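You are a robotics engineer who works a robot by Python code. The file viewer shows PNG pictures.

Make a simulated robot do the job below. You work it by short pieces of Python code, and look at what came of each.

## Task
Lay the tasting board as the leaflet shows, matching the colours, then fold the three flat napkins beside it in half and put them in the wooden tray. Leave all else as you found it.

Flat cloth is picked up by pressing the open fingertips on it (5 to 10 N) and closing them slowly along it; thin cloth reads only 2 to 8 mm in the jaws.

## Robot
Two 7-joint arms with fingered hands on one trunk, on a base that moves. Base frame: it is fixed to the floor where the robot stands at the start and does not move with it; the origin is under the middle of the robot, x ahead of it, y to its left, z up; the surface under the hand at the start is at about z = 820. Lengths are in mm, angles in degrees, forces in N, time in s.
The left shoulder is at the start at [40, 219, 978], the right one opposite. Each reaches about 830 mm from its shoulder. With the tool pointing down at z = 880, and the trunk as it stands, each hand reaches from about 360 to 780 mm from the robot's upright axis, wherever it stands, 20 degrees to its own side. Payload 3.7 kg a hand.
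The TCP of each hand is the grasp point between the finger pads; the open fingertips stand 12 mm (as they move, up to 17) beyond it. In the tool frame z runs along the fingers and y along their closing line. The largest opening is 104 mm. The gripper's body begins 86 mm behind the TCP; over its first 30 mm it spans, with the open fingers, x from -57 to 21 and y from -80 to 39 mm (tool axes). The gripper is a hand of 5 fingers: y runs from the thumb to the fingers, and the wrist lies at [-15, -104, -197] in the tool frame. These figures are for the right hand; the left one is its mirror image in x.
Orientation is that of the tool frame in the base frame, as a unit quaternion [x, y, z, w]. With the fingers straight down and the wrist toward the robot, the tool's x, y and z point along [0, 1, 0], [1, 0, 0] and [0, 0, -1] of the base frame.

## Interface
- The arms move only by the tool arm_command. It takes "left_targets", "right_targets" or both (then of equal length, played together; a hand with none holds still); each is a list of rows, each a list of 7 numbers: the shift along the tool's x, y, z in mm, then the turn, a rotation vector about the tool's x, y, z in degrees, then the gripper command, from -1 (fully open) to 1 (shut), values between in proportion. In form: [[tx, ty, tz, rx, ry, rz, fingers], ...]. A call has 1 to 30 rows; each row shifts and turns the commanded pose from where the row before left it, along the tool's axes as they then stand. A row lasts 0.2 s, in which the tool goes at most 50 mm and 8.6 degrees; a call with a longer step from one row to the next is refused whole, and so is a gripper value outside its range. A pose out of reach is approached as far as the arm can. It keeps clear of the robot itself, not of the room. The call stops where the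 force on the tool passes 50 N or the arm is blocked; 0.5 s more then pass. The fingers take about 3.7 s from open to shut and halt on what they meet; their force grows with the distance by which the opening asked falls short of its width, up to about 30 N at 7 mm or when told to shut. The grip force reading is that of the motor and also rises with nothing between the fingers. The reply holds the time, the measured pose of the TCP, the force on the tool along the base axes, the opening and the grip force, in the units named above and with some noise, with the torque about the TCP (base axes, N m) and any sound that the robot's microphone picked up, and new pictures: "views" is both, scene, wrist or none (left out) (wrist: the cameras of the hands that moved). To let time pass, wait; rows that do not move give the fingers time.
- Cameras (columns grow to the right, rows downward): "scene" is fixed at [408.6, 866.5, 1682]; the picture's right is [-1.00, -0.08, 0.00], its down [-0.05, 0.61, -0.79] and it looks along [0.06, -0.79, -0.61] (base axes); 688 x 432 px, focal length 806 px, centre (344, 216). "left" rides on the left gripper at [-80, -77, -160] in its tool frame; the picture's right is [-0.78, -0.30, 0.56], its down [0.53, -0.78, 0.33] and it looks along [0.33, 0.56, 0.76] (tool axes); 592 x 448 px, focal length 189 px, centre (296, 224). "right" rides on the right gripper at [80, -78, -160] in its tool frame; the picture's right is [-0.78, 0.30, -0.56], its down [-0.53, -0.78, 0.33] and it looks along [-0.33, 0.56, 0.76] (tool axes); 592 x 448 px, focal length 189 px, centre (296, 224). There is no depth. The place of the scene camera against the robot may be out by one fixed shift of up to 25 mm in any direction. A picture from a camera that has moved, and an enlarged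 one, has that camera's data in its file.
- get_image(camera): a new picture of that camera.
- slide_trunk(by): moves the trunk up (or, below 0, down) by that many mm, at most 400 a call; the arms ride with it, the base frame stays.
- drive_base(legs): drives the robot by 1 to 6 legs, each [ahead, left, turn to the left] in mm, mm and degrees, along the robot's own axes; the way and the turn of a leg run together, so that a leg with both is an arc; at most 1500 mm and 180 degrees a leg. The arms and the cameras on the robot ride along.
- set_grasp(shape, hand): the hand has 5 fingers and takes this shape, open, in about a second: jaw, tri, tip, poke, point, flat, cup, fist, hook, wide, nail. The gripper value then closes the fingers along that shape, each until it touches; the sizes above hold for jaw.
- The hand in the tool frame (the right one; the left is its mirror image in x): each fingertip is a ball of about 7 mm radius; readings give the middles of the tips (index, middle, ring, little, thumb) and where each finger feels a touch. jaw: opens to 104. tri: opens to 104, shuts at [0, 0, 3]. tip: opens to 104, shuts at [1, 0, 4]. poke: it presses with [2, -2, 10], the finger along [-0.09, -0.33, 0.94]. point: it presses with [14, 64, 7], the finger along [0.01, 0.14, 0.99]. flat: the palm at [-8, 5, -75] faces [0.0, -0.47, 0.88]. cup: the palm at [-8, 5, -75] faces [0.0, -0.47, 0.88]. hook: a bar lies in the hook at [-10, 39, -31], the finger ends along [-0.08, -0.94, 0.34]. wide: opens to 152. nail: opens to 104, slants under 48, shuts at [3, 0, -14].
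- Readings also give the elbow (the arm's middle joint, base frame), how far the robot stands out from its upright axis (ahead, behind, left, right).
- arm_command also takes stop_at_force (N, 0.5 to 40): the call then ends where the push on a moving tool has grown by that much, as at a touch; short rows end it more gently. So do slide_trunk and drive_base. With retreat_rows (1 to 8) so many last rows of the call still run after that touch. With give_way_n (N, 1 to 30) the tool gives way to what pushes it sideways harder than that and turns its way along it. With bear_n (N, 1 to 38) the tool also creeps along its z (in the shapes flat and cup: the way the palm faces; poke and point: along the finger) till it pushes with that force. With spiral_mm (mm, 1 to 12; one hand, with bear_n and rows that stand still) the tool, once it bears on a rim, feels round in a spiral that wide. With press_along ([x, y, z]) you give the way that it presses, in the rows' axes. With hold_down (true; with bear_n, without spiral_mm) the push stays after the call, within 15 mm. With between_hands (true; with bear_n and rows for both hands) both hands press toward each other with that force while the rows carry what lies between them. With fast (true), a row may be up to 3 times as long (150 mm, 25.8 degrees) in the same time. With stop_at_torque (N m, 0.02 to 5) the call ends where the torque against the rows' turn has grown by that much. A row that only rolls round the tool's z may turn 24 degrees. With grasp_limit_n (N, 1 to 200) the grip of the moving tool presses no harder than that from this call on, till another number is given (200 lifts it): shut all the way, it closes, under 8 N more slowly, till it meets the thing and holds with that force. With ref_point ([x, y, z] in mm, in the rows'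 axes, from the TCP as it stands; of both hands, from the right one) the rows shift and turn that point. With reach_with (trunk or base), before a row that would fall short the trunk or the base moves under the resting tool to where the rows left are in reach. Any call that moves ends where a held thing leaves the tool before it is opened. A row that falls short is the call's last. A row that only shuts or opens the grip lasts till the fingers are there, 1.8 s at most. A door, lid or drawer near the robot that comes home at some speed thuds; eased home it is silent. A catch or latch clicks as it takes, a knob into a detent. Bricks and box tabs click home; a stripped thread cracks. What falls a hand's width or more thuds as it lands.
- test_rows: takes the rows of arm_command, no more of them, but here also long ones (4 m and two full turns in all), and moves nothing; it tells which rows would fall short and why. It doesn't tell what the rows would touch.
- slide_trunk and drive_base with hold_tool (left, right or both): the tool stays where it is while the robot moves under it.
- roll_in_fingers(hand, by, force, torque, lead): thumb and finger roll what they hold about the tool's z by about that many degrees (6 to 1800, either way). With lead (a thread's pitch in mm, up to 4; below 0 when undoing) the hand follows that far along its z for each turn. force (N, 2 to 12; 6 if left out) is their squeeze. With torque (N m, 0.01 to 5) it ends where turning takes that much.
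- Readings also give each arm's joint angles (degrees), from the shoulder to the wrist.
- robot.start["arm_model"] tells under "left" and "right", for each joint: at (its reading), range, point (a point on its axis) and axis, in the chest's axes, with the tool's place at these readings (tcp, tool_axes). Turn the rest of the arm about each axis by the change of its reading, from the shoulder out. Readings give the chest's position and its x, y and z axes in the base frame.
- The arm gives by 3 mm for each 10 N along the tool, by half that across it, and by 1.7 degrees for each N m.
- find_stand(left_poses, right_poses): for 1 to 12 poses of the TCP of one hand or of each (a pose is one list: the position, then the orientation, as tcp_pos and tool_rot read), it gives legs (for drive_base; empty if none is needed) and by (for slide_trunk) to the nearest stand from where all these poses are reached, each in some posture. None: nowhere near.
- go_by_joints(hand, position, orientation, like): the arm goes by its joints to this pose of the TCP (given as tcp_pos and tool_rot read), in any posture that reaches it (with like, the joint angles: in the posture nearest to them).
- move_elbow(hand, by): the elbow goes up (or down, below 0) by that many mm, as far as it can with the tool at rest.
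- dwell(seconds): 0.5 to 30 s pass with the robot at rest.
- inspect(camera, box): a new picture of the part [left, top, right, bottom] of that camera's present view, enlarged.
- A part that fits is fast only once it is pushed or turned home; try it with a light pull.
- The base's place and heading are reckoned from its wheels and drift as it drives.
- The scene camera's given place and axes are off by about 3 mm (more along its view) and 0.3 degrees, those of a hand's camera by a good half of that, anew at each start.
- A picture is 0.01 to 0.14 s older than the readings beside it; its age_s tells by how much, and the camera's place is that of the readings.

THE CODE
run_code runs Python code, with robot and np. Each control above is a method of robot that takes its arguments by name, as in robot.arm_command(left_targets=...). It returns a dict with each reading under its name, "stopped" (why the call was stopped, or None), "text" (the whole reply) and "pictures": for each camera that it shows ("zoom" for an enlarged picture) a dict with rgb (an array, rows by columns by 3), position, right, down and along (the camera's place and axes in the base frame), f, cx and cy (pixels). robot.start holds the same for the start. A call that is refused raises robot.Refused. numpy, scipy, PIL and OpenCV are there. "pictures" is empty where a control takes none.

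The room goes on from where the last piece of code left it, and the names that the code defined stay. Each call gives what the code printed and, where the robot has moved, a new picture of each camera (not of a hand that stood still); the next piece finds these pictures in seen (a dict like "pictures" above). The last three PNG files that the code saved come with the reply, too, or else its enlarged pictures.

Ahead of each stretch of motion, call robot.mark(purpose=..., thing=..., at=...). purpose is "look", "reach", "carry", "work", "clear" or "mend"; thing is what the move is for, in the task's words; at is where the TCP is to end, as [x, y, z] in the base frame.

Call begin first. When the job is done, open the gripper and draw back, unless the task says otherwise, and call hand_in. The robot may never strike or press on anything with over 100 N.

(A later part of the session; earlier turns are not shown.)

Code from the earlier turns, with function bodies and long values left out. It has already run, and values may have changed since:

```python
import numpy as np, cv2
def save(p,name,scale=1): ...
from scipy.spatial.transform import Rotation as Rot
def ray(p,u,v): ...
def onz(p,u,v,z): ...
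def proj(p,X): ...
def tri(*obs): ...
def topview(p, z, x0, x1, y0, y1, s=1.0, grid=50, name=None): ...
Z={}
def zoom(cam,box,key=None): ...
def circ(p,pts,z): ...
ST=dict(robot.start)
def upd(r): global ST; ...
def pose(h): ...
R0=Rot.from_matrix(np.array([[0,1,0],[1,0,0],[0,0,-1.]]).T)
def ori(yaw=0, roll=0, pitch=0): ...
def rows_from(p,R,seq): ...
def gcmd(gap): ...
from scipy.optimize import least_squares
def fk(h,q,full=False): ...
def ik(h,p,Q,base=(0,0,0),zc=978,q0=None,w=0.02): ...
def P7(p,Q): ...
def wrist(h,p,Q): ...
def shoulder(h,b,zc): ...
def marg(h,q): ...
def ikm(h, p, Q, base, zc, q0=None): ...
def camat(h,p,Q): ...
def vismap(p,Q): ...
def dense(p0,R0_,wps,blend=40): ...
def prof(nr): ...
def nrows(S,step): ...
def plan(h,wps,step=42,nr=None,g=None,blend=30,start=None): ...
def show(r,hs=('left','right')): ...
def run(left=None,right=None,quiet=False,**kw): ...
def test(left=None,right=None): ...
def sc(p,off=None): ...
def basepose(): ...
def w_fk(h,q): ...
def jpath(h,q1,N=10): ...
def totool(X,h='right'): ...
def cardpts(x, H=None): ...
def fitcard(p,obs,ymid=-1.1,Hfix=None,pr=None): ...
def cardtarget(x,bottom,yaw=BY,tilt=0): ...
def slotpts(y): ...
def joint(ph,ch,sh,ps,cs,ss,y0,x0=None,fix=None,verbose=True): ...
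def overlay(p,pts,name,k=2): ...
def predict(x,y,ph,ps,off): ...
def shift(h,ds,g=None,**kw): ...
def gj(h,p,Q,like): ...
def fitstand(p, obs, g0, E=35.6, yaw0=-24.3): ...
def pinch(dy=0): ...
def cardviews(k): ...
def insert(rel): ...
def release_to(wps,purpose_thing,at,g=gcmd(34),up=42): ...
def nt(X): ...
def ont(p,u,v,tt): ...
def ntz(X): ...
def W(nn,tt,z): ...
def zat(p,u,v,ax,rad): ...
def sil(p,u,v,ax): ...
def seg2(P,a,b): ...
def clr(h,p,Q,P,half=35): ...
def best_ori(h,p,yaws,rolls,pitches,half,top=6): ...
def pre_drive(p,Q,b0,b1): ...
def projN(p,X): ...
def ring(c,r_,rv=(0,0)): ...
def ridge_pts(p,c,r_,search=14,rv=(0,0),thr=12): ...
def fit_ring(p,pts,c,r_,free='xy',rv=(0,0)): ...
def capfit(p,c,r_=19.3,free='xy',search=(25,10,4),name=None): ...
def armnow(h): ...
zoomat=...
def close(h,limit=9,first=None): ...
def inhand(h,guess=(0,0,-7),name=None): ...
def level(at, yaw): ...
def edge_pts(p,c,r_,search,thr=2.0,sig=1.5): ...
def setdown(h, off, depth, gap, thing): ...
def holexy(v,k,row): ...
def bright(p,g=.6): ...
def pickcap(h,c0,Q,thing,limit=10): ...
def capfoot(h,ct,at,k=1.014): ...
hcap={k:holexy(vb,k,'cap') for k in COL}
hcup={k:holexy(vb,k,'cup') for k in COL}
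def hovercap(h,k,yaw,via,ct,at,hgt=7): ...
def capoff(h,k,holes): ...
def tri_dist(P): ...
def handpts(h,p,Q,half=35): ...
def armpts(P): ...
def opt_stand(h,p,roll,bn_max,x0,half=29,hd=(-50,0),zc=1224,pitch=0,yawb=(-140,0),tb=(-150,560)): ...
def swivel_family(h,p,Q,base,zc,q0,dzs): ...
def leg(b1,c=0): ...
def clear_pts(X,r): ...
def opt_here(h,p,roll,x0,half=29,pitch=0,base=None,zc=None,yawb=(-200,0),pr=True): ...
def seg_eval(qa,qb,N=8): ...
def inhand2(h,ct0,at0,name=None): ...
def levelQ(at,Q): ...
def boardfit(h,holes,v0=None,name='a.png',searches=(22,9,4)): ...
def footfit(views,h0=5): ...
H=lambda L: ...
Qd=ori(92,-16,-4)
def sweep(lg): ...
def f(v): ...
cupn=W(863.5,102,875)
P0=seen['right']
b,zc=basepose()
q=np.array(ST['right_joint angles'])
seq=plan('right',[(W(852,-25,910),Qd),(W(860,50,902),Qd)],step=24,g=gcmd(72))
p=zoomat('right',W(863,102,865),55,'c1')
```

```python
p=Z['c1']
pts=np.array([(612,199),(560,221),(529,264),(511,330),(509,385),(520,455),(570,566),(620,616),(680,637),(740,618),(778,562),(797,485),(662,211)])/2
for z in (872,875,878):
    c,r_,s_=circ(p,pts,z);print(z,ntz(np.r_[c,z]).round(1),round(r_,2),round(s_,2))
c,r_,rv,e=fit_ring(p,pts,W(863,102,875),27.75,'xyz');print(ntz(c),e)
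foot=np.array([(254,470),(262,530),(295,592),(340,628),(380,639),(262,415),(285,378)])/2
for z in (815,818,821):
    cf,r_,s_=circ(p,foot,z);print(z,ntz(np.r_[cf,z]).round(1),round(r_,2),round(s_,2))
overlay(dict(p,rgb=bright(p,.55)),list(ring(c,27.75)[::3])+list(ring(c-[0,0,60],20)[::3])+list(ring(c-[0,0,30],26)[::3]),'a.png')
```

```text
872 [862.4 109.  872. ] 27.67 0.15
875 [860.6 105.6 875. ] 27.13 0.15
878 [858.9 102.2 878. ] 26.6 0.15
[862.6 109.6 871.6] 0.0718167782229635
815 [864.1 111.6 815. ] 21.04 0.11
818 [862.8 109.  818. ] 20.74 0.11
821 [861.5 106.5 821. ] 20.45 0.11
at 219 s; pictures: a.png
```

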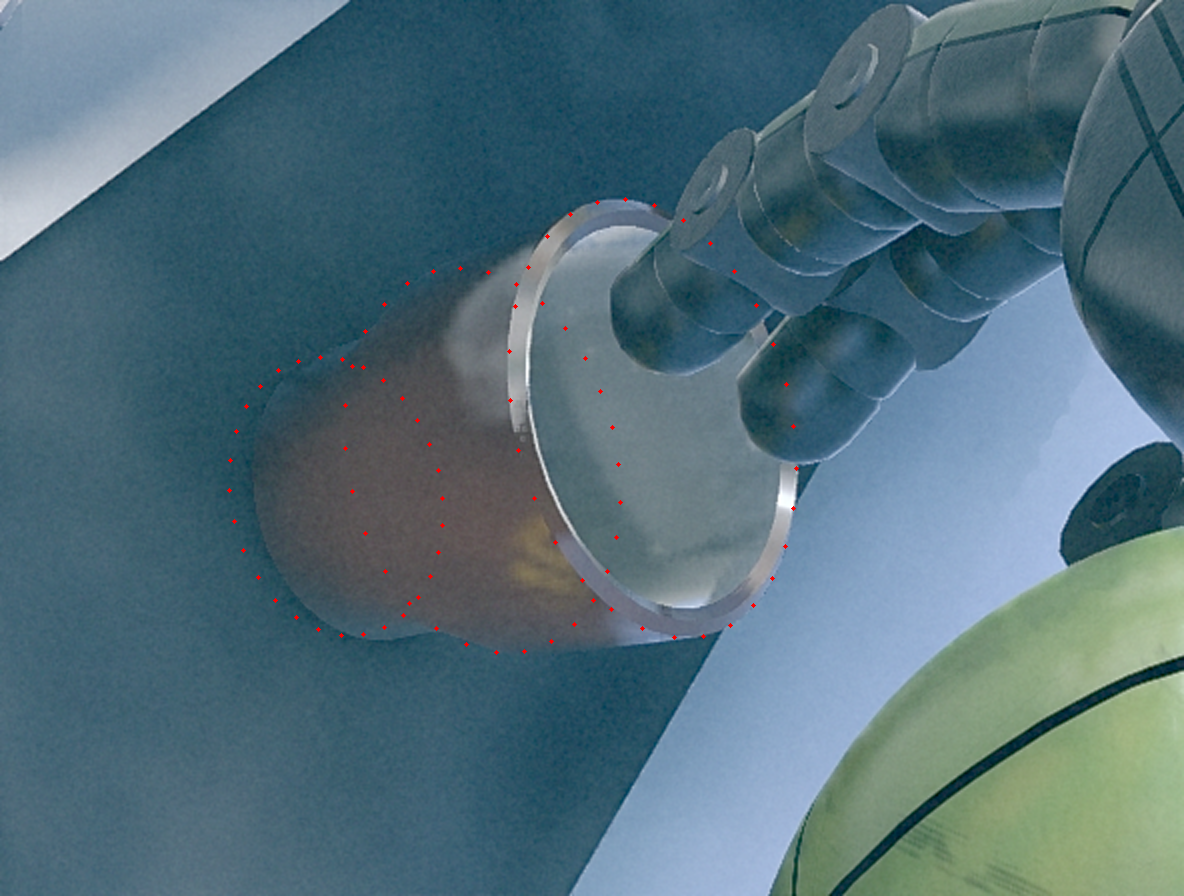

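```python
P1=seen['right'];print('cam ntz',ntz(P1['position']))
print('far top corner',ntz(ont(P1,435,66,402)),'strut apex',ntz(ont(P1,360,12,58)),'strut foot',ntz(onz(P1,218,220,818)), 'far apex',ntz(ont(P1,386,68,312)))
Xs,_=tri((P1,360,12),(P0,379,94));print('apex tri',ntz(Xs),_)
Xs,_=tri((P1,218,220),(P0,269,197));print('foot tri',ntz(Xs),_)
b,zc=basepose();q=np.array(ST['right_joint angles'])
for Qx,nm in [(Qd,'Qd'),(ori(92,-18,-4),'18'),(ori(92,-19,-4),'19')]:
  for X in [W(862,107,900),W(862,107,895),W(862,107,890),W(862,107,864)]:
    (qq,e,P),=swivel_family('right',X,Qx,b,zc,q,[1180])
    print(nm,ntz(X).round(),qq.round(),round(e,1),clr('right',X,Qx,P),'cam',ntz(X+Qx.apply([84,-84,-168])).round(), 'tips',[ntz(X+Qx.apply(f_)).round() for f_ in np.array(ST['right_fingertips'])[[0,1,4]]])
```

```text
cam ntz [ 770.9  -68.6 1027.6]
far top corner [ 643.9  584.5 1075.8] strut apex [ 695.9  242.5 1019.8] strut foot [795.6  62.8 818. ] far apex [ 635.4  489.3 1013.8]
apex tri [ 743.5   29.9 1028.4] [6.853842239313745, 6.853842239313439]
foot tri [797.   69.8 806.8] [0.04754996427555229, 0.04754996427563365]
Qd [862. 107. 900.] [  79.   44. -100.   62.  129.  -40.  -81.] 0.0 hand leaf 10 strut 61 wall 34 | arm leaf 29 strut 105 wall 21 cam [ 769.  -20. 1032.] tips [array([841., 146., 897.]), array([858., 152., 901.]), array([876.,  66., 893.])]
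Qd [862. 107. 895.] [  79.   44. -101.   62.  131.  -39.  -82.] 0.0 hand leaf 13 strut 60 wall 34 | arm leaf 27 strut 103 wall 21 cam [ 769.  -20. 1027.] tips [array([841., 146., 892.]), array([858., 152., 896.]), array([876.,  66., 888.])]
Qd [862. 107. 890.] [  80.   43. -103.   61.  133.  -38.  -84.] 0.0 hand leaf 15 strut 59 wall 34 | arm leaf 26 strut 101 wall 21 cam [ 769.  -20. 1022.] tips [array([841., 146., 887.]), array([858., 152., 891.]), array([876.,  66., 883.])]
Qd [862. 107. 864.] [  81.   40. -111.   58.  145.  -35.  -93.] 0.0 hand leaf 28 strut 56 wall 34 | arm leaf 20 strut 94 wall 21 cam [769. -20. 996.] tips [array([841., 146., 861.]), array([858., 152., 865.]), array([876.,  66., 857.])]
18 [862. 107. 900.] [  79.   45. -100.   64.  127.  -37.  -81.] 0.0 hand leaf 9 strut 59 wall 39 | arm leaf 25 strut 100 wall 28 cam [ 765.  -22. 1028.] tips [array([841., 146., 896.]), array([858., 152., 902.]), array([877.,  66., 893.])]
18 [862. 107. 895.] [  79.   45. -101.   64.  129.  -36.  -82.] 0.0 hand leaf 11 strut 59 wall 39 | arm leaf 24 strut 98 wall 28 cam [ 765.  -22. 1023.] tips [array([841., 146., 891.]), array([858., 152., 897.]), array([877.,  66., 888.])]
18 [862. 107. 890.] [  79.   44. -103.   63.  131.  -36.  -83.] 0.0 hand leaf 13 strut 58 wall 39 | arm leaf 23 strut 96 wall 28 cam [ 765.  -22. 1018.] tips [array([841., 146., 886.]), array([858., 152., 892.]), array([877.,  66., 883.])]
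18 [862. 107. 864.] [  80.   41. -111.   60.  144.  -32.  -92.] 0.0 hand leaf 26 strut 55 wall 39 | arm leaf 18 strut 89 wall 28 cam [765. -22. 992.] tips [array([841., 146., 860.]), array([858., 152., 866.]), array([877.,  66., 857.])]
19 [862. 107. 900.] [  79.   45. -100.   66.  126.  -36.  -80.] 0.0 hand leaf 8 strut 59 wall 41 | arm leaf 23 strut 98 wall 31 cam [ 763.  -22. 1026.] tips [array([841., 146., 896.]), array([858., 152., 902.]), array([877.,  66., 893.])]
19 [862. 107. 895.] [  79.   45. -101.   65.  128.  -35.  -82.] 0.0 hand leaf 10 strut 58 wall 41 | arm leaf 22 strut 96 wall 31 cam [ 763.  -22. 1021.] tips [array([841., 146., 891.]), array([858., 152., 897.]), array([877.,  66., 888.])]
19 [862. 107. 890.] [  79.   45. -103.   65.  130.  -34.  -83.] 0.0 hand leaf 13 strut 58 wall 41 | arm leaf 21 strut 94 wall 31 cam [ 763.  -22. 1016.] tips [array([841., 146., 886.]), array([858., 152., 892.]), array([877.,  66., 883.])]
19 [862. 107. 864.] [  80.   42. -111.   61.  143.  -31.  -92.] 0.0 hand leaf 25 strut 55 wall 41 | arm leaf 17 strut 87 wall 31 cam [763. -22. 990.] tips [array([841., 146., 860.]), array([858., 152., 866.]), array([877.,  66., 857.])]
at 219 s; pictures: none, as the robot has not moved
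```

```python
for pit in (-4,-2,0):
  Qx=ori(92,-16,pit)
  for X in [W(865,107,893),W(862,107,864)]:
    (qq,e,P),=swivel_family('right',X,Qx,b,zc,q,[1180])
    print(pit,ntz(X).round(),qq.round(),round(e,1),clr('right',X,Qx,P),'cam',ntz(X+Qx.apply([84,-84,-168])).round(), 'tips',[ntz(X+Qx.apply(f_)).round() for f_ in np.array(ST['right_fingertips'])[[0,1,4]]])
seq=plan('right',[(W(865,85,893),Qd),(W(864,107,891),Qd)],step=20,g=gcmd(72))
r=run(right=seq,stop_at_force=3);armnow('right')
p=zoomat('right',W(862,107,860),60,'c2');save(bright(p,.55),'a.png',2)
```

```text
-4 [865. 107. 893.] [  80.   43. -102.   60.  133.  -39.  -84.] 0.0 hand leaf 16 strut 61 wall 31 | arm leaf 28 strut 105 wall 18 cam [ 772.  -20. 1025.] tips [array([844., 146., 890.]), array([861., 152., 894.]), array([879.,  66., 886.])]
-4 [862. 107. 864.] [  81.   40. -111.   58.  145.  -35.  -93.] 0.0 hand leaf 28 strut 56 wall 34 | arm leaf 20 strut 94 wall 21 cam [769. -20. 996.] tips [array([841., 146., 861.]), array([858., 152., 865.]), array([876.,  66., 857.])]
-2 [865. 107. 893.] [  80.   43. -101.   61.  127.  -39.  -79.] 0.0 hand leaf 12 strut 56 wall 33 | arm leaf 24 strut 101 wall 21 cam [ 770.  -15. 1028.] tips [array([845., 146., 888.]), array([862., 152., 893.]), array([879.,  65., 887.])]
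-2 [862. 107. 864.] [  81.   40. -110.   58.  139.  -35.  -87.] 0.0 hand leaf 24 strut 51 wall 36 | arm leaf 15 strut 89 wall 24 cam [767. -15. 999.] tips [array([842., 146., 859.]), array([859., 152., 864.]), array([876.,  65., 858.])]
0 [865. 107. 893.] [  80.   42. -100.   61.  122.  -40.  -75.] 0.0 hand leaf 9 strut 50 wall 35 | arm leaf 21 strut 97 wall 24 cam [ 767.  -10. 1031.] tips [array([845., 146., 887.]), array([862., 152., 891.]), array([879.,  65., 889.])]
0 [862. 107. 864.] [  81.   40. -109.   59.  133.  -35.  -82.] 0.0 hand leaf 20 strut 45 wall 38 | arm leaf 11 strut 85 wall 27 cam [ 764.  -10. 1002.] tips [array([842., 146., 858.]), array([859., 152., 862.]), array([876.,  65., 860.])]
t 222.0 stopped None
right [ 863.6 -115.7  891.9] ypr [ 91.8 -16.1  -3.9] F [-0.1, -0.2, 0.2] gap 70.5 gf 0.1 q [81.2, 42.8, -104.9, 61.1, 134.2, -37.5, -83.6] elb [603.9, -395.1, 1184.9]
base [190.6, -101.4, 21.1] chest [190.9, -103.7, 1226.7]
right joints allow a turn about the tool's z of: [30.0, -40.0]
clear: hand leaf 16 strut 60 wall 32 | arm leaf 27 strut 103 wall 20 elbow ntz [ 685. -226. 1185.]
at 222 s; pictures: scene, right, a.png
```

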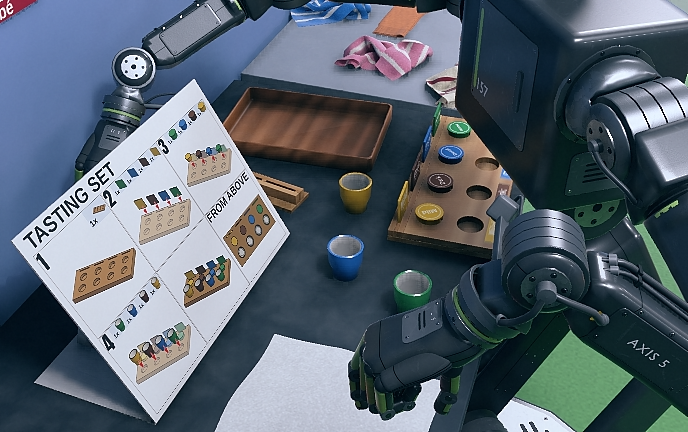

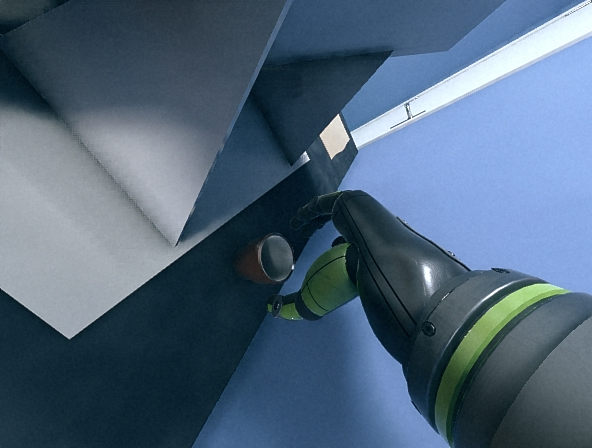

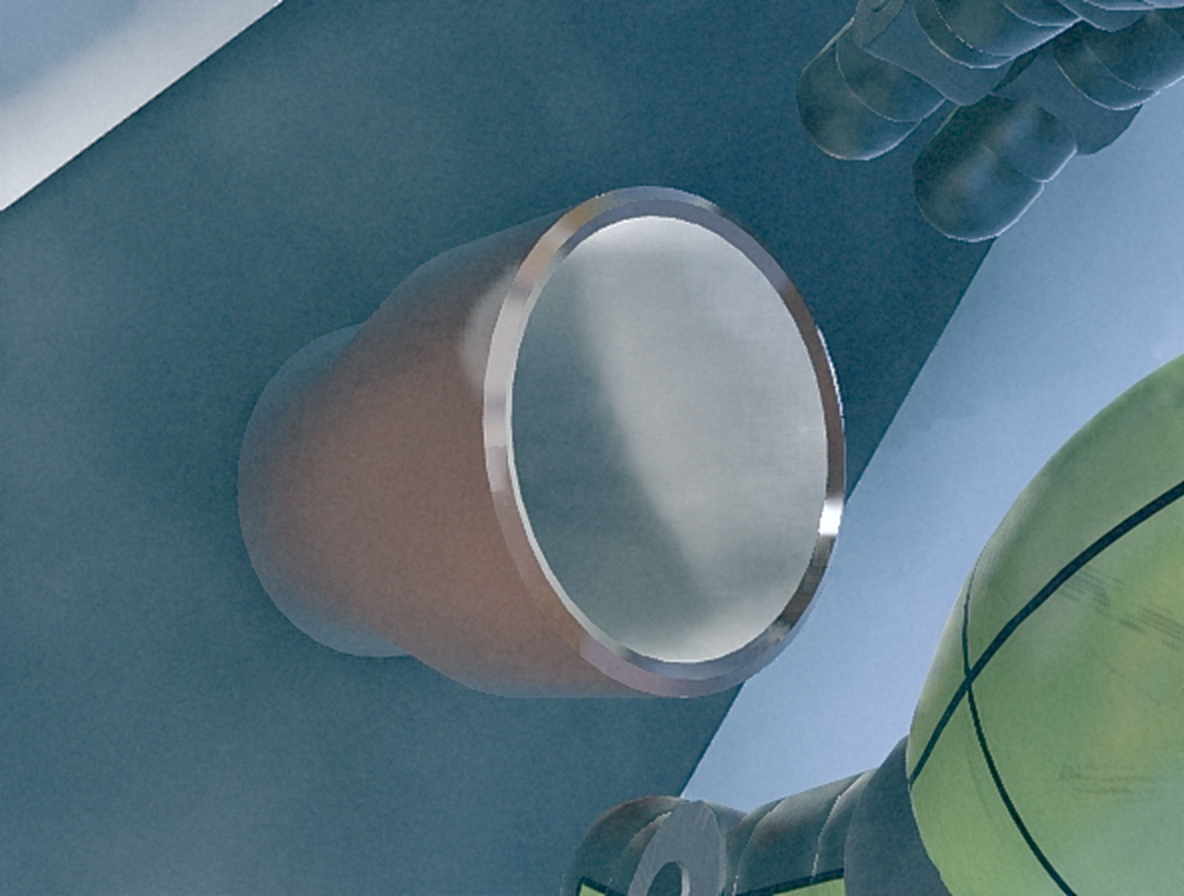

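```python
p2=Z['c2'];p1=Z['c1']
rim2=np.array([(648,186),(590,199),(540,238),(503,300),(484,400),(492,500),(582,657),(630,688),(680,697),(745,681),(800,625),(832,550),(846,460),(836,380),(800,295),(760,240),(710,200)])/2
foot2=np.array([(238,490),(246,420),(280,366),(330,332),(250,556),(285,614),(330,648),(378,657)])/2
def rr(p,pts,c):return np.array([np.linalg.norm(onz(p,u,v,c[2])-c) for u,v in pts])
def f(v):
    c=v[:3];cf=np.r_[v[:2],v[4]]
    return np.r_[rr(p1,pts,c)-v[3],rr(p2,rim2,c)-v[3],rr(p1,foot,cf)-v[5],rr(p2,foot2,cf)-v[5]]
s=least_squares(f,np.r_[W(862,107,874),27.5,819,20.2]);print(ntz(s.x[:3]),s.x[3:],np.std(s.fun))
for z in (870,873,876):
    c,r_,s_=circ(p2,rim2,z);print(z,ntz(np.r_[c,z]).round(1),round(r_,2),round(s_,2))
for z in (815,818,821):
    cf,r_,s_=circ(p2,foot2,z);print(z,ntz(np.r_[cf,z]).round(1),round(r_,2),round(s_,2))
dc=s.x.copy()
```

```text
[863.5 111.1 870.1] [ 28.  816.1  21.2] 0.22973650043442095
870 [863.5 111.3 870. ] 28.06 0.19
873 [861.7 108.8 873. ] 27.49 0.18
876 [859.9 106.3 876. ] 26.92 0.18
815 [864.3 111.5 815. ] 21.2 0.18
818 [862.9 109.6 818. ] 20.89 0.17
821 [861.6 107.8 821. ] 20.58 0.17
at 222 s; pictures: none, as the robot has not moved
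```

```python
G=W(862.6,110.3,860)
robot.mark(purpose='reach',thing='dark cup',at=[float(x) for x in G])
seq=plan('right',[(W(863,110.3,880),Qd),(G,Qd)],step=10,g=gcmd(72),blend=6)
r=run(right=seq,stop_at_force=3);armnow('right')
if not r['stopped']:
    r=close('right',8);print(r.get('right_touch'))
p=zoomat('right',W(863,111,850),70,'c3');save(bright(p,.55),'a.png',2)
```

```text
t 224.3 stopped None
right [ 862.1 -113.8  860.5] ypr [ 92.2 -16.   -3.9] F [0.2, 0.1, 0.4] gap 70.5 gf 0.0 q [76.3, 40.7, -101.9, 57.1, 134.7, -37.3, -87.5] elb [603.0, -385.0, 1162.9]
base [190.6, -101.4, 21.1] chest [190.8, -103.6, 1226.7]
right joints allow a turn about the tool's z of: [40.0, -40.0]
clear: hand leaf 30 strut 54 wall 33 | arm leaf 19 strut 93 wall 21 elbow ntz [ 681. -216. 1164.]
t 226.2 stopped None
right [ 862.  -113.3  860.7] ypr [ 92.2 -16.   -3.9] F [-0.4, 0.4, 0.5] gap 47.8 gf 7.5 q [76.3, 40.6, -101.9, 57.1, 134.7, -37.3, -87.5] elb [603.0, -385.0, 1162.9]
base [190.6, -101.4, 21.1] chest [190.8, -103.5, 1226.7]
left_mean force: [-0.56, -0.2, -0.2]|right_mean force: [-0.03, 0.36, 0.45]|right_touch: [[7.6, 25.6, 4.2], [-7.2, 25.2, 2.6], -, -, [0.4, -27.6, 2.5]]|right joints allow a turn about the tool's z of: [40.0, -40.0]
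[[8.8, 31.2, 4.1], [-9.2, 31.2, 3.8], [-25.0, -6.8, -62.0], [-35.7, -8.0, -67.6], [-0.6, -33.3, 3.3]]
[[7.6, 25.6, 4.2], [-7.2, 25.2, 2.6], None, None, [0.4, -27.6, 2.5]]
at 226 s; pictures: scene, right, a.png
```

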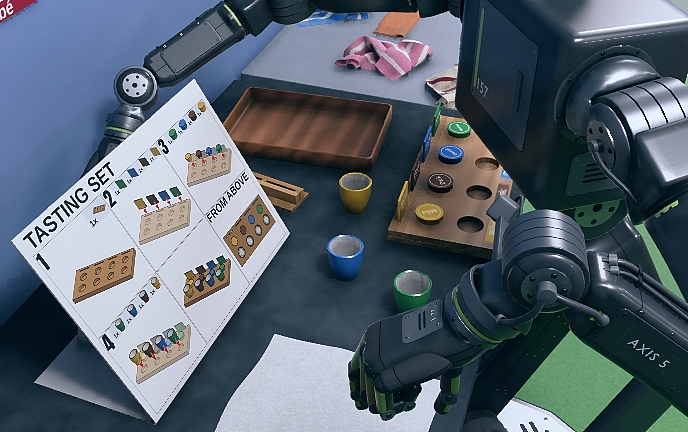

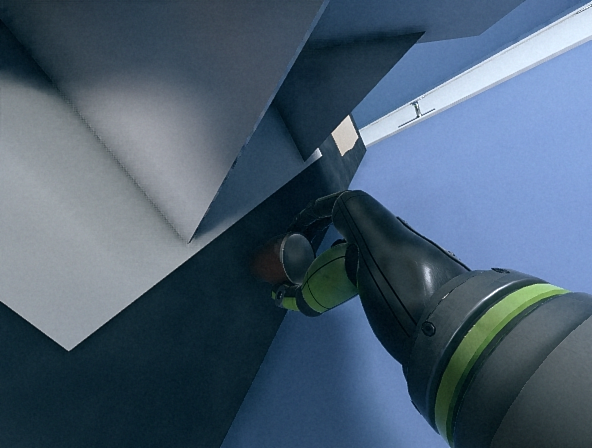

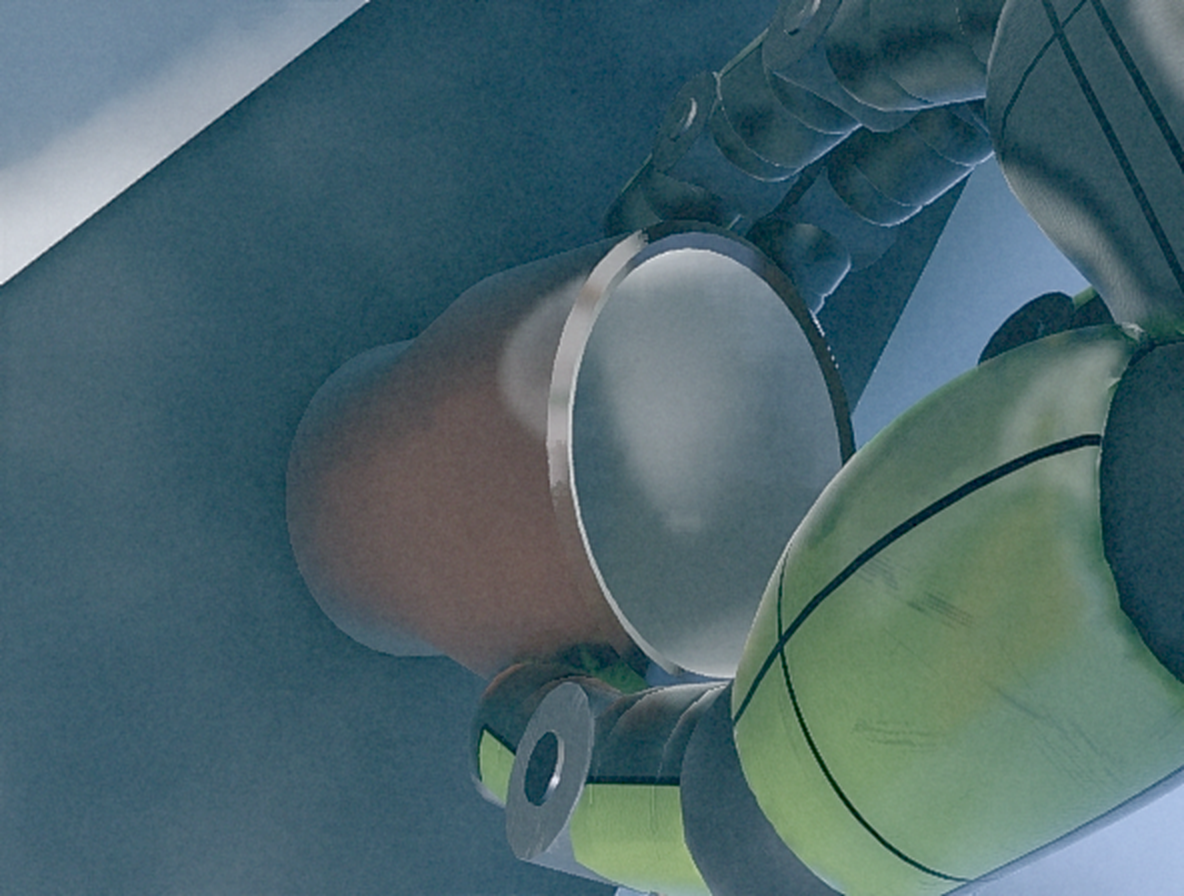

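```python
robot.mark(purpose='carry',thing='dark cup',at=[float(x) for x in hcup['dark']+[0,0,32]])
seq=plan('right',[(W(864,108,878),Qd),(W(864,70,888),Qd)],step=18,blend=10)
r=run(right=seq,stop_at_force=4);armnow('right')
if not r['stopped']:
    seq=plan('right',[(W(860,40,897),Qd),(W(850,-25,918),Qd),(W(830,-85,940),Qd),(W(770,-135,965),Qd),(W(680,-150,975),Qd)],step=36)
    test(right=seq);r=run(right=seq);armnow('right')
p=zoom('right',[235,215,345,315],'c4');save(bright(p,.6),'a.png',2)
```

```text
t 229.4 stopped None
right [ 853.  -151.   887.8] ypr [ 91.9 -15.8  -4. ] F [0.0, 0.2, -0.6] gap 47.6 gf 8.5 q [80.4, 48.5, -104.1, 65.4, 134.4, -38.0, -86.0] elb [592.0, -424.0, 1183.9]
base [190.6, -101.4, 21.1] chest [190.4, -104.0, 1225.9]
right_touch: [[7.6, 25.7, 3.9], [-6.9, 26.3, 2.6], -, -, [0.5, -27.5, 3.4]]|right joints allow a turn about the tool's z of: [40.0, -60.0]
clear: hand leaf 27 strut 61 wall 32 | arm leaf 46 strut 121 wall 21 elbow ntz [ 681. -258. 1185.]
TEST every row is in reach
right fingertips at the last pose, as now bent (base frame): [[610.0, -287.0, 969.0], [627.0, -286.0, 974.0], [625.0, -328.0, 1043.0], [636.0, -328.0, 1050.0], [621.0, -351.0, 968.0]]
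t 232.1 stopped None
right [ 618.9 -317.8  974.3] ypr [ 91.6 -16.2  -4.4] F [0.0, -0.2, -0.6] gap 47.6 gf 8.1 q [89.2, 105.9, -103.3, 124.5, 115.1, -44.6, -74.0] elb [354.1, -609.0, 1223.0]
base [190.6, -101.4, 21.1] chest [188.8, -105.1, 1225.6]
right_touch: [[6.7, 25.5, 3.8], [-7.1, 25.6, 2.9], -, -, [0.0, -27.3, 2.9]]|right joints allow a turn about the tool's z of: [30.0, -170.0]
clear: hand leaf 83 strut 163 wall 217 | arm leaf 216 strut 304 wall 206 elbow ntz [ 496. -498. 1224.]
at 232 s; pictures: scene, right, a.png
```

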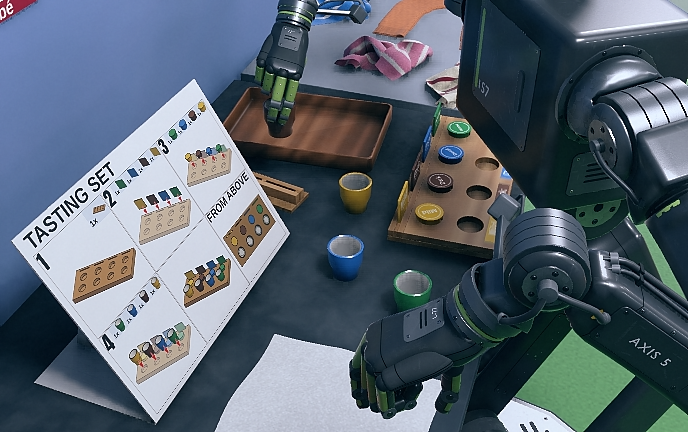

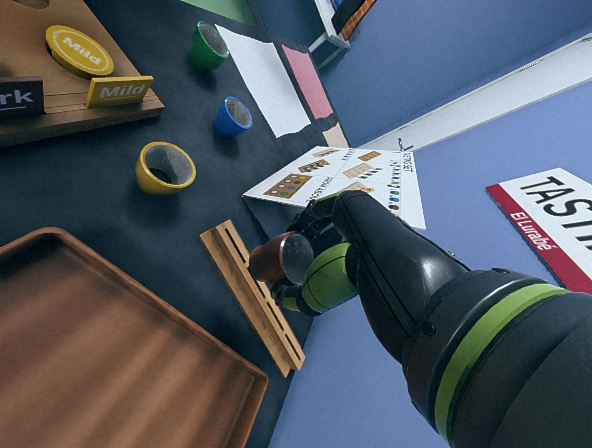

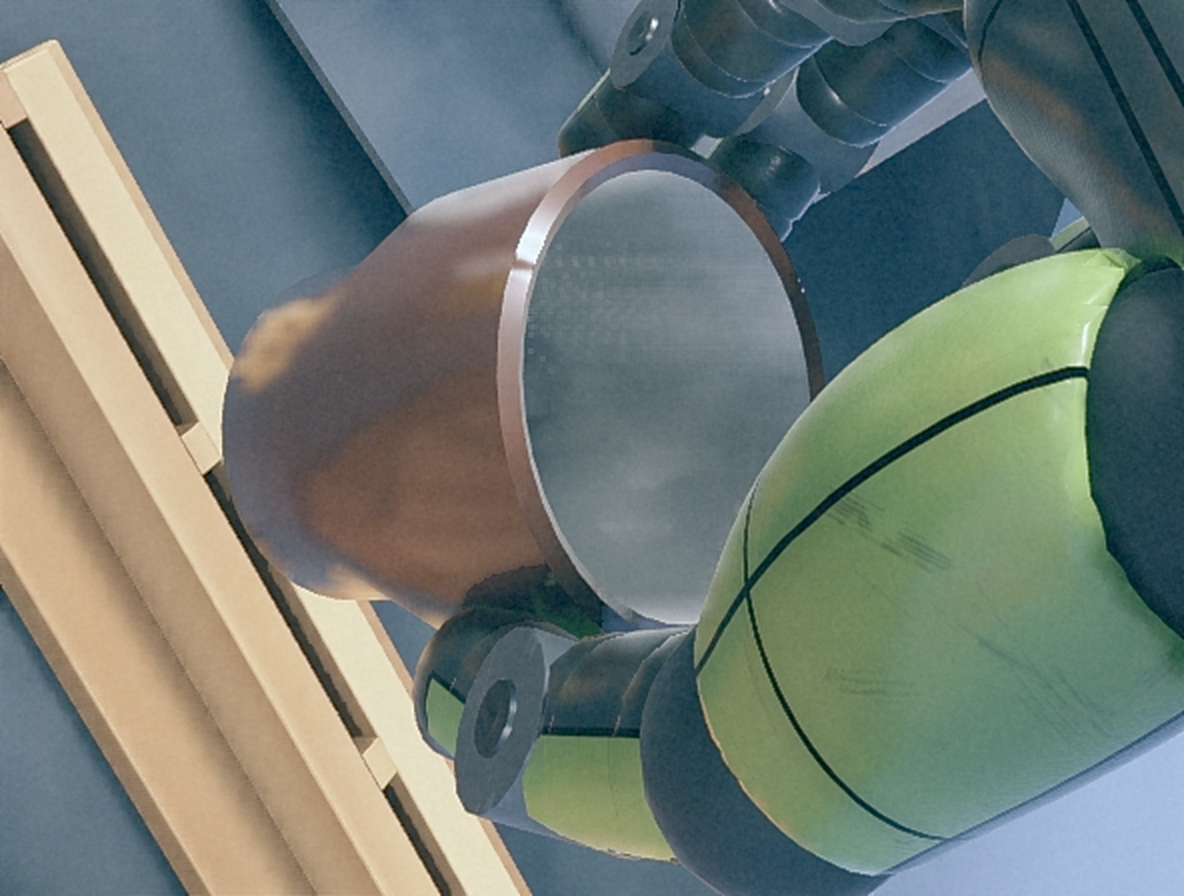

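```python
def cupfit(p,rim,foot,inner=None,h='right',c0=None,H=54,RR=28.0,RF=21.0,name=None):
    p_,R_=pose(h)
    def geo(v):
        Rr=Rot.from_rotvec(np.radians([v[3],v[4],0]));ax=Rr.apply([0,0,1]);return v[:3],ax,Rr
    def res(pts,c,ax,r_):
        D=p['along']+np.outer((pts[:,0]-p['cx'])/p['f'],p['right'])+np.outer((pts[:,1]-p['cy'])/p['f'],p['down'])
        s=((c-p['position'])@ax)/(D@ax);return np.linalg.norm(p['position']+D*s[:,None]-c,axis=1)-r_
    def f(v):
        c,ax,_=geo(v);e=[res(rim,c,ax,RR),res(foot,c-H*ax,ax,v[5]),[(v[5]-RF)*.5]]
        if inner is not None:e.append(res(inner,c,ax,v[6]))
        e.append([(v[6]-25)*.1])
        return np.concatenate(e)
    c0=p_+[0,0,10] if c0 is None else c0
    s=least_squares(f,np.r_[c0,0,0,RF,25]);c,ax,Rr=geo(s.x)
    ft=totool(c-H*ax,h);at=R_.inv().apply(-ax)
    print('rim tool',totool(c,h).round(1),'foot tool',ft.round(1),'axis',at.round(3),'tilt',s.x[3:5].round(1),'r',s.x[5:].round(2),'rms',np.std(s.fun).round(2))
    if name:overlay(dict(p,rgb=bright(p,.6)),list(ring(c,RR,s.x[3:5])[::3])+list(ring(c-H*ax,s.x[5],s.x[3:5])[::3]),name)
    return ft,at
rim=np.array([(640,139),(595,153),(552,190),(522,238),(503,295),(497,370),(505,460),(530,535),(700,152),(750,195),(790,260),(812,315),(823,385)])/2
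inn=np.array([(655,170),(600,186),(555,240),(530,310),(524,380),(535,470),(565,550),(610,600),(680,623),(720,197),(770,260),(800,330),(810,395)])/2
ftp=np.array([(221,430),(228,385),(245,340),(270,305),(225,475),(240,520),(270,562),(310,591),(350,600)])/2
ft,at=cupfit(Z['c4'],rim,ftp,inn,name='a.png')
print('expected axis',Qd.inv().apply([0,0,-1]))
q0=np.array(ST['right_joint angles'])
cups0={'yellow':np.array([485,-275,860.]),'blue':np.array([483,-88,860.]),'green':np.array([375,0,860.])}
for base in [(45,-30,0),(0,-40,0),(30,-60,-10),(-10,-60,0),(-10,-30,-10),(0,-60,10)]:
    out=[]
    for yaw in (60,78,95):
        o=[]
        for k,X in hcup.items():
            q,e,P=ikm('right',X+[0,0,34],ori(yaw,-16,-4) if k=='dark' else ori(yaw),base,1225,q0);o.append(f'{marg("right",q):.0f}/{e:.0f}')
        for k,X in cups0.items():
            q,e,P=ikm('right',X,ori(yaw),base,1225,q0);o.append(f'{marg("right",q):.0f}/{e:.0f}')
        print(base,yaw,o)
```

```text
rim tool [ -2.8  -0.7 -10.4] foot tool [12.  -3.  41.4] axis [ 0.3 -0.   1. ] tilt [ 1.8 -0.2] r [20.8 24.5] rms 0.2
expected axis [ 0.3 -0.1  1. ]
(45, -30, 0) 60 ['1/0', '1/0', '18/0', '29/0', '43/0', '39/0', '23/0']
(45, -30, 0) 78 ['6/0', '6/0', '22/0', '33/0', '51/0', '46/0', '28/0']
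(45, -30, 0) 95 ['11/0', '12/0', '25/0', '35/0', '48/0', '53/0', '34/0']
(0, -40, 0) 60 ['7/0', '4/0', '20/0', '33/0', '53/0', '50/0', '32/0']
(0, -40, 0) 78 ['13/0', '10/0', '25/0', '31/0', '54/0', '56/0', '38/0']
(0, -40, 0) 95 ['18/0', '16/0', '29/0', '34/0', '44/0', '52/0', '45/0']
(30, -60, -10) 60 ['8/0', '3/0', '18/0', '31/0', '53/0', '45/0', '36/0']
(30, -60, -10) 78 ['14/0', '9/0', '23/0', '36/0', '51/0', '42/0', '37/0']
(30, -60, -10) 95 ['19/0', '15/0', '27/0', '40/0', '45/0', '38/0', '35/0']
(-10, -60, 0) 60 ['8/0', '3/0', '19/0', '32/0', '54/0', '53/0', '36/0']
(-10, -60, 0) 78 ['14/0', '9/0', '24/0', '33/0', '56/0', '51/0', '42/0']
(-10, -60, 0) 95 ['20/0', '15/0', '28/0', '35/0', '46/0', '48/0', '45/0']
(-10, -30, -10) 60 ['16/0', '11/0', '28/0', '34/0', '58/0', '44/0', '41/0']
(-10, -30, -10) 78 ['22/0', '17/0', '33/0', '42/0', '50/0', '41/0', '40/0']
(-10, -30, -10) 95 ['28/0', '24/0', '38/0', '38/0', '39/0', '36/0', '37/0']
(0, -60, 10) 60 ['1/0', '0/3', '15/0', '21/0', '43/0', '41/0', '27/0']
(0, -60, 10) 78 ['6/0', '5/0', '19/0', '27/0', '51/0', '48/0', '32/0']
(0, -60, 10) 95 ['11/0', '10/0', '23/0', '33/0', '52/0', '56/0', '38/0']
at 232 s; pictures: a.png
```

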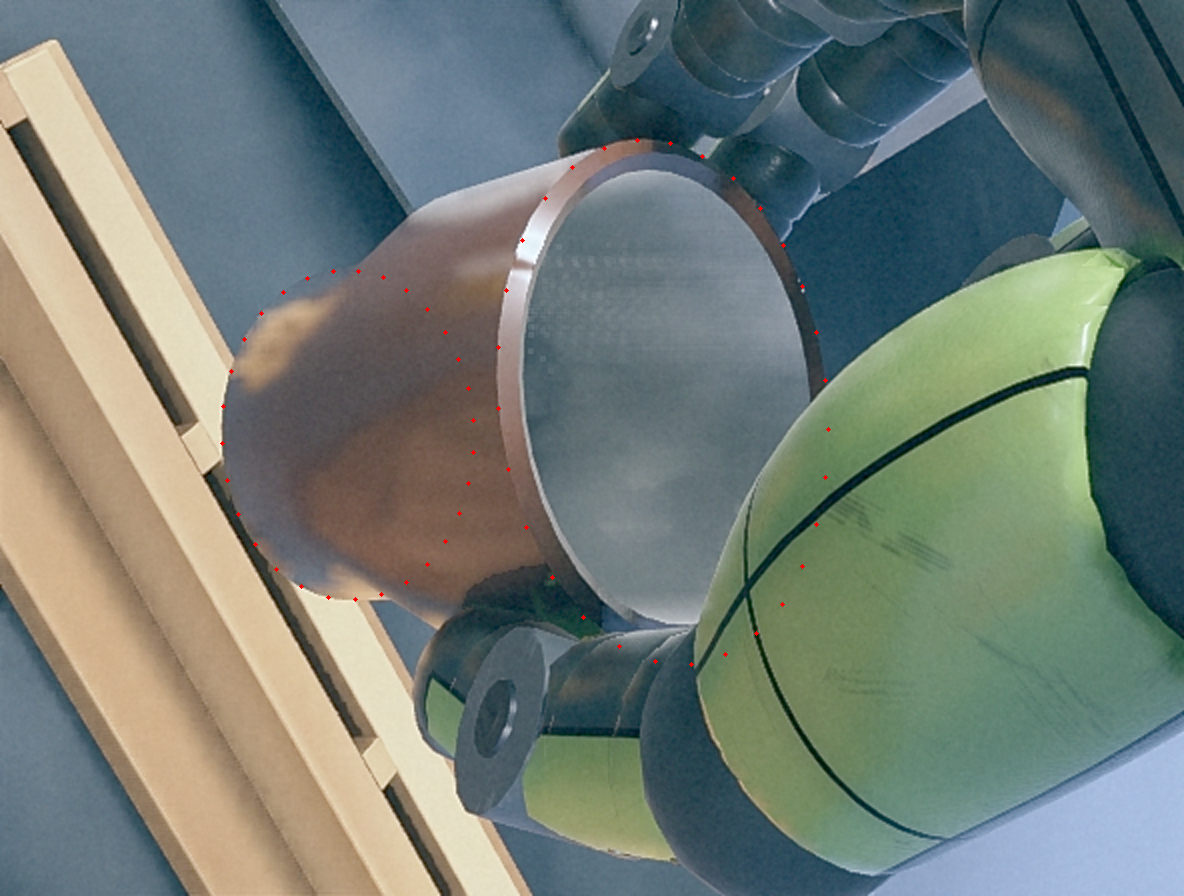

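```python
bB=(-15,-25,-10);lg=leg(bB);print(lg);sweep(lg)
robot.mark(purpose='carry',thing='dark cup',at=[float(x) for x in hcup['dark']+[0,0,32]])
r=upd(robot.drive_base(legs=[lg]));show(r)
p=seen['right'] if False else robot.get_image(camera='right')['pictures']['right']
overlay(p,[*hcup.values(),*[x+[0,0,14] for x in hcap.values()]],'a.png')
```

```text
[-199.6896255979049, 97.1141338431898, -31.1]
[210. -50.] 21 [array([ 284.,  448., 1062.]), array([ -61.,  381., 1099.]), array([ 679., -150.,  974.]), array([ 497., -499., 1223.])]
[166. -55.] 15 [array([ 294.,  432., 1061.]), array([ -57.,  403., 1099.]), array([ 622., -206.,  974.]), array([ 403., -533., 1223.])]
[122. -55.] 9 [array([ 301.,  415., 1061.]), array([ -50.,  424., 1099.]), array([ 558., -255.,  974.]), array([ 305., -556., 1223.])]
[ 77. -51.] 2 [array([ 307.,  397., 1061.]), array([ -41.,  444., 1099.]), array([ 490., -296.,  974.]), array([ 206., -569., 1223.])]
[ 34. -42.] -4 [array([ 311.,  379., 1061.]), array([ -30.,  463., 1099.]), array([ 417., -330.,  974.]), array([ 105., -570., 1223.])]
[ -8. -28.] -10 [array([ 313.,  360., 1062.]), array([ -17.,  481., 1099.]), array([ 342., -357.,  974.]), array([   5., -561., 1223.])]
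t 234.5 stopped None
left [ 397.5  263.9 1061.4] ypr [-29.7   0.2  -0.1] F [-0.4, 0.1, -0.4] gap 60.6 gf 0.0 q [-8.9, 64.5, 33.8, 130.1, 78.2, -87.0, 7.5] elb [111.0, 466.0, 1097.9]
right [ 238.7 -435.9  974.4] ypr [ 60.2 -16.   -4.4] F [0.0, 0.0, -0.5] gap 47.3 gf 8.2 q [89.2, 106.0, -103.4, 124.4, 115.3, -44.7, -74.2] elb [-139.1, -545.3, 1223.0]
base [-17.8, -27.2, -10.2] chest [-16.6, -29.6, 1225.6]
right_touch: [[6.6, 25.8, 4.2], [-6.5, 26.6, 3.1], -, -, [0.3, -26.5, 2.6]]
at 234 s; pictures: scene, right, left, a.png
```

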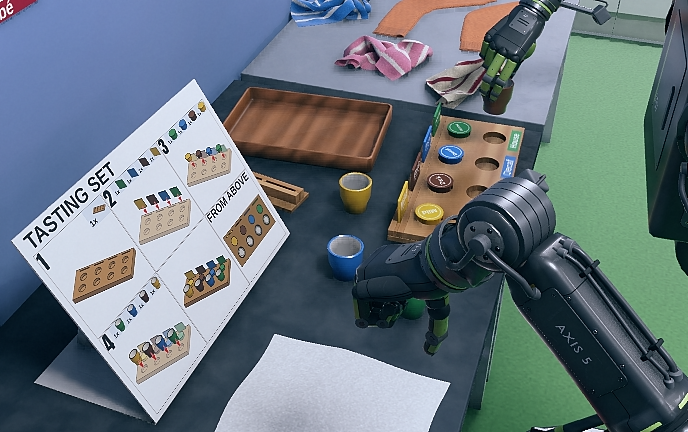

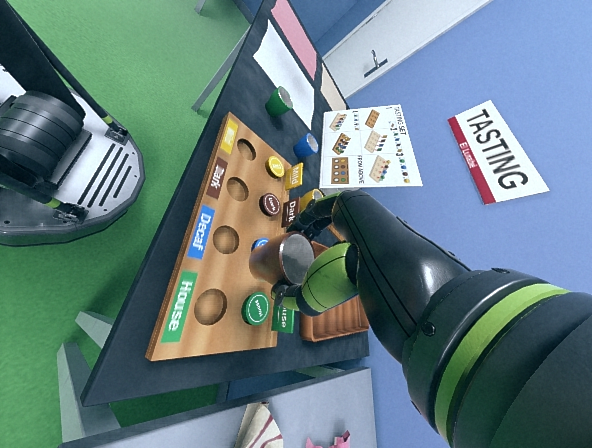

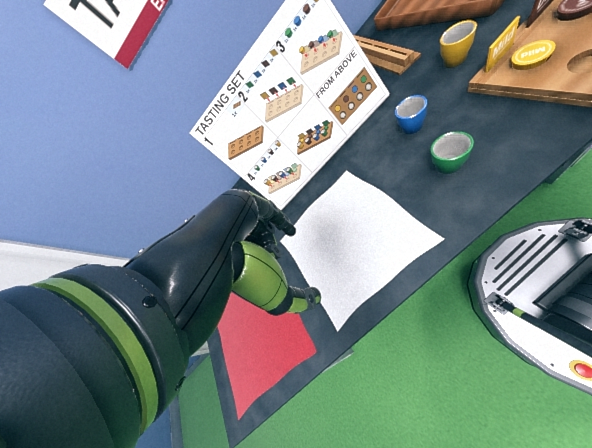

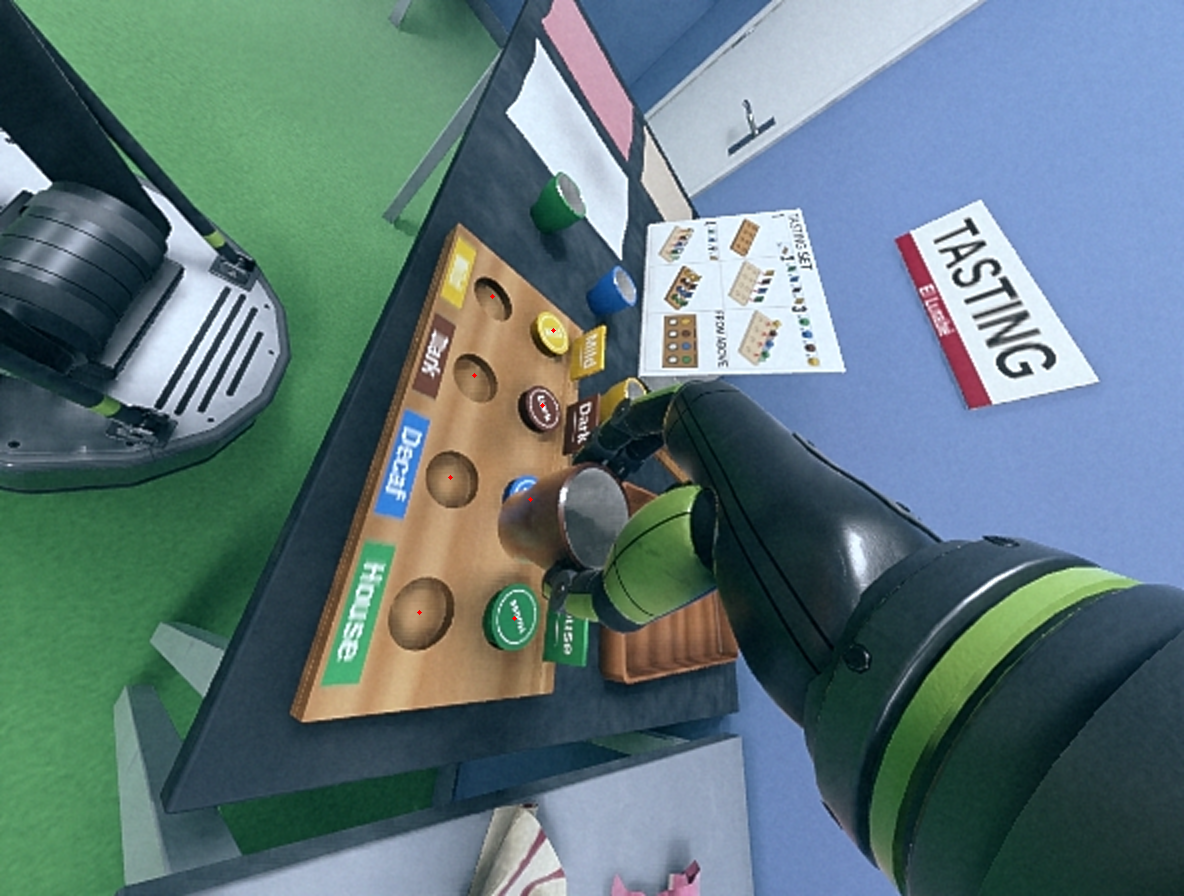

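```python
v=boardfit('right',[(k,'cup') for k in hcup],name='b.png')
vB=v.copy()
for k in hcup:print(k,holexy(v,k,'cup'))
def cuppose(ft,at,X,yaw):
    Q=level(at,yaw);return np.array(X)-Q.apply(ft),Q
Hd=holexy(vB,'dark','cup')
P_,Q_=cuppose(ft,at,Hd+[0,0,8],90);print(P_,(Q_*R0.inv()).as_euler('ZXY',degrees=True))
robot.mark(purpose='carry',thing='dark cup',at=[float(x) for x in P_-[0,0,20]])
seq=plan('right',[(P_+[-3,-15,45],Q_),(P_,Q_)],step=32,blend=20)
r=test(right=seq)
if 'every row' in r['text']:
    r=run(right=seq)
    v=boardfit('right',[(k,'cup') for k in ('yellow','blue','green')],v0=vB,name='b.png')
    p=zoom('right',[225,215,335,315],'c5');save(bright(p,.6),'a.png',2)
```

```text
board [355.43, -218.19, 835.56, -11.62, 22.75, 69.8] n [85, 90, 90, 90] med 0.17
yellow [ 287.1 -204.1  835.6]
dark [ 267.9 -297.2  835.6]
blue [ 248.8 -390.2  835.6]
green [ 229.7 -483.3  835.6]
[ 268.1 -296.   886.8] [ 89.6 -15.9  -2.6]
TEST every row is in reach
right fingertips at the last pose, as now bent (base frame): [[262.0, -265.0, 881.0], [279.0, -265.0, 886.0], [275.0, -304.0, 956.0], [286.0, -306.0, 963.0], [270.0, -329.0, 882.0]]
t 236.7 stopped None
right [ 269.4 -296.2  885.8] ypr [ 89.5 -16.   -2.6] F [-0.3, 0.2, 0.0] gap 47.3 gf 7.9 q [81.3, 76.7, -112.8, 123.1, 107.8, -33.2, -80.5] elb [18.1, -567.9, 1203.0]
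base [-17.8, -27.2, -10.2] chest [-14.8, -29.4, 1224.2]
right_touch: [[7.3, 27.1, 4.5], [-6.8, 25.8, 2.9], -, -, [0.1, -27.1, 2.9]]|right joints allow a turn about the tool's z of: [20.0, -200.0]
Traceback (most recent call last):
  File "code138", line 13, in <module>
    v=boardfit('right',[(k,'cup') for k in ('yellow','blue','green')],v0=vB,name='b.png')
  File "code114", line 6, in boardfit
    lo=np.maximum(lo,0);hi=np.minimum(hi,[592,448]);pics[(k,row)]=zoom(h,[*lo,*hi])
                                                                  ~~~~^^^^^^^^^^^^^
  File "code7", line 4, in zoom
    r=robot.inspect(camera=cam,box=[int(b) for b in box]); p=r['pictures']['zoom']
Refused: 470 is not a number from 0 to 448
at 237 s; pictures: scene, right, b.png
```

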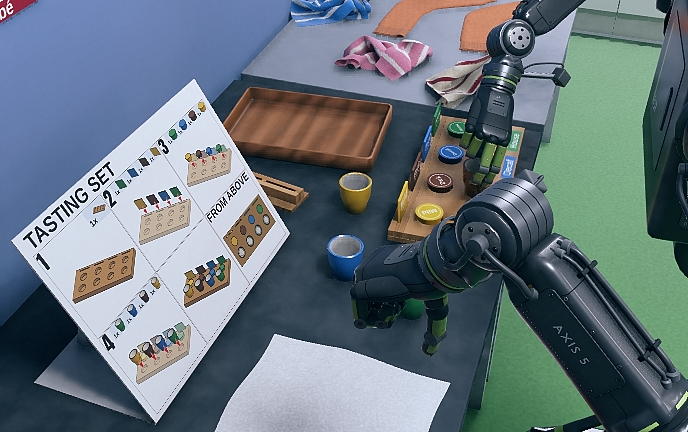

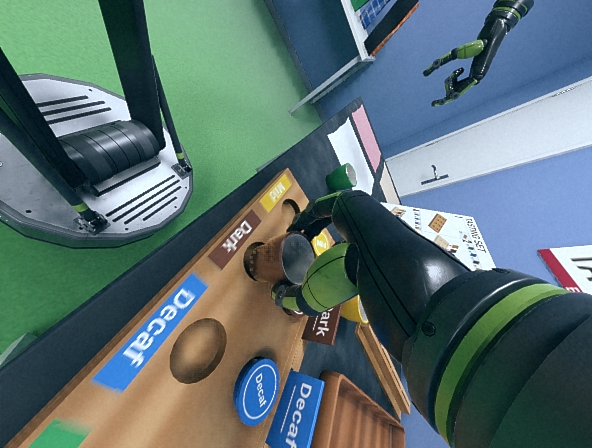

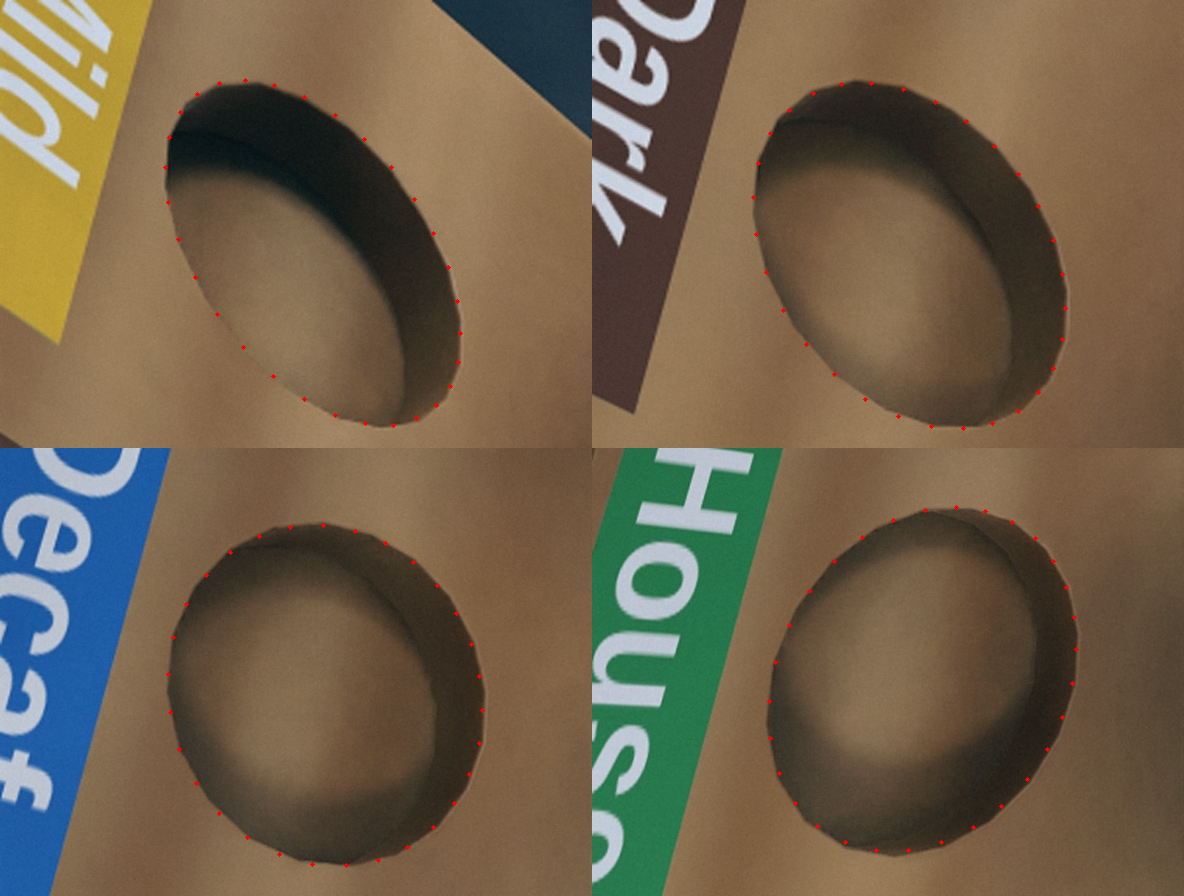

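```python
v=boardfit('right',[(k,'cup') for k in ('yellow','blue','dark')],v0=vB,name='b.png')
p=zoom('right',[225,215,335,315],'c5');save(bright(p,.6),'a.png',2)
print(holexy(v,'dark','cup'),pose('right')[0]+pose('right')[1].apply(ft))
```

```text
board [354.31, -216.52, 837.6, -11.61, 22.72, 69.8] n [62, 90, 54] med 0.12
[ 266.8 -295.5  837.6] [ 269.3 -297.3  842.6]
at 237 s; pictures: b.png, a.png
```

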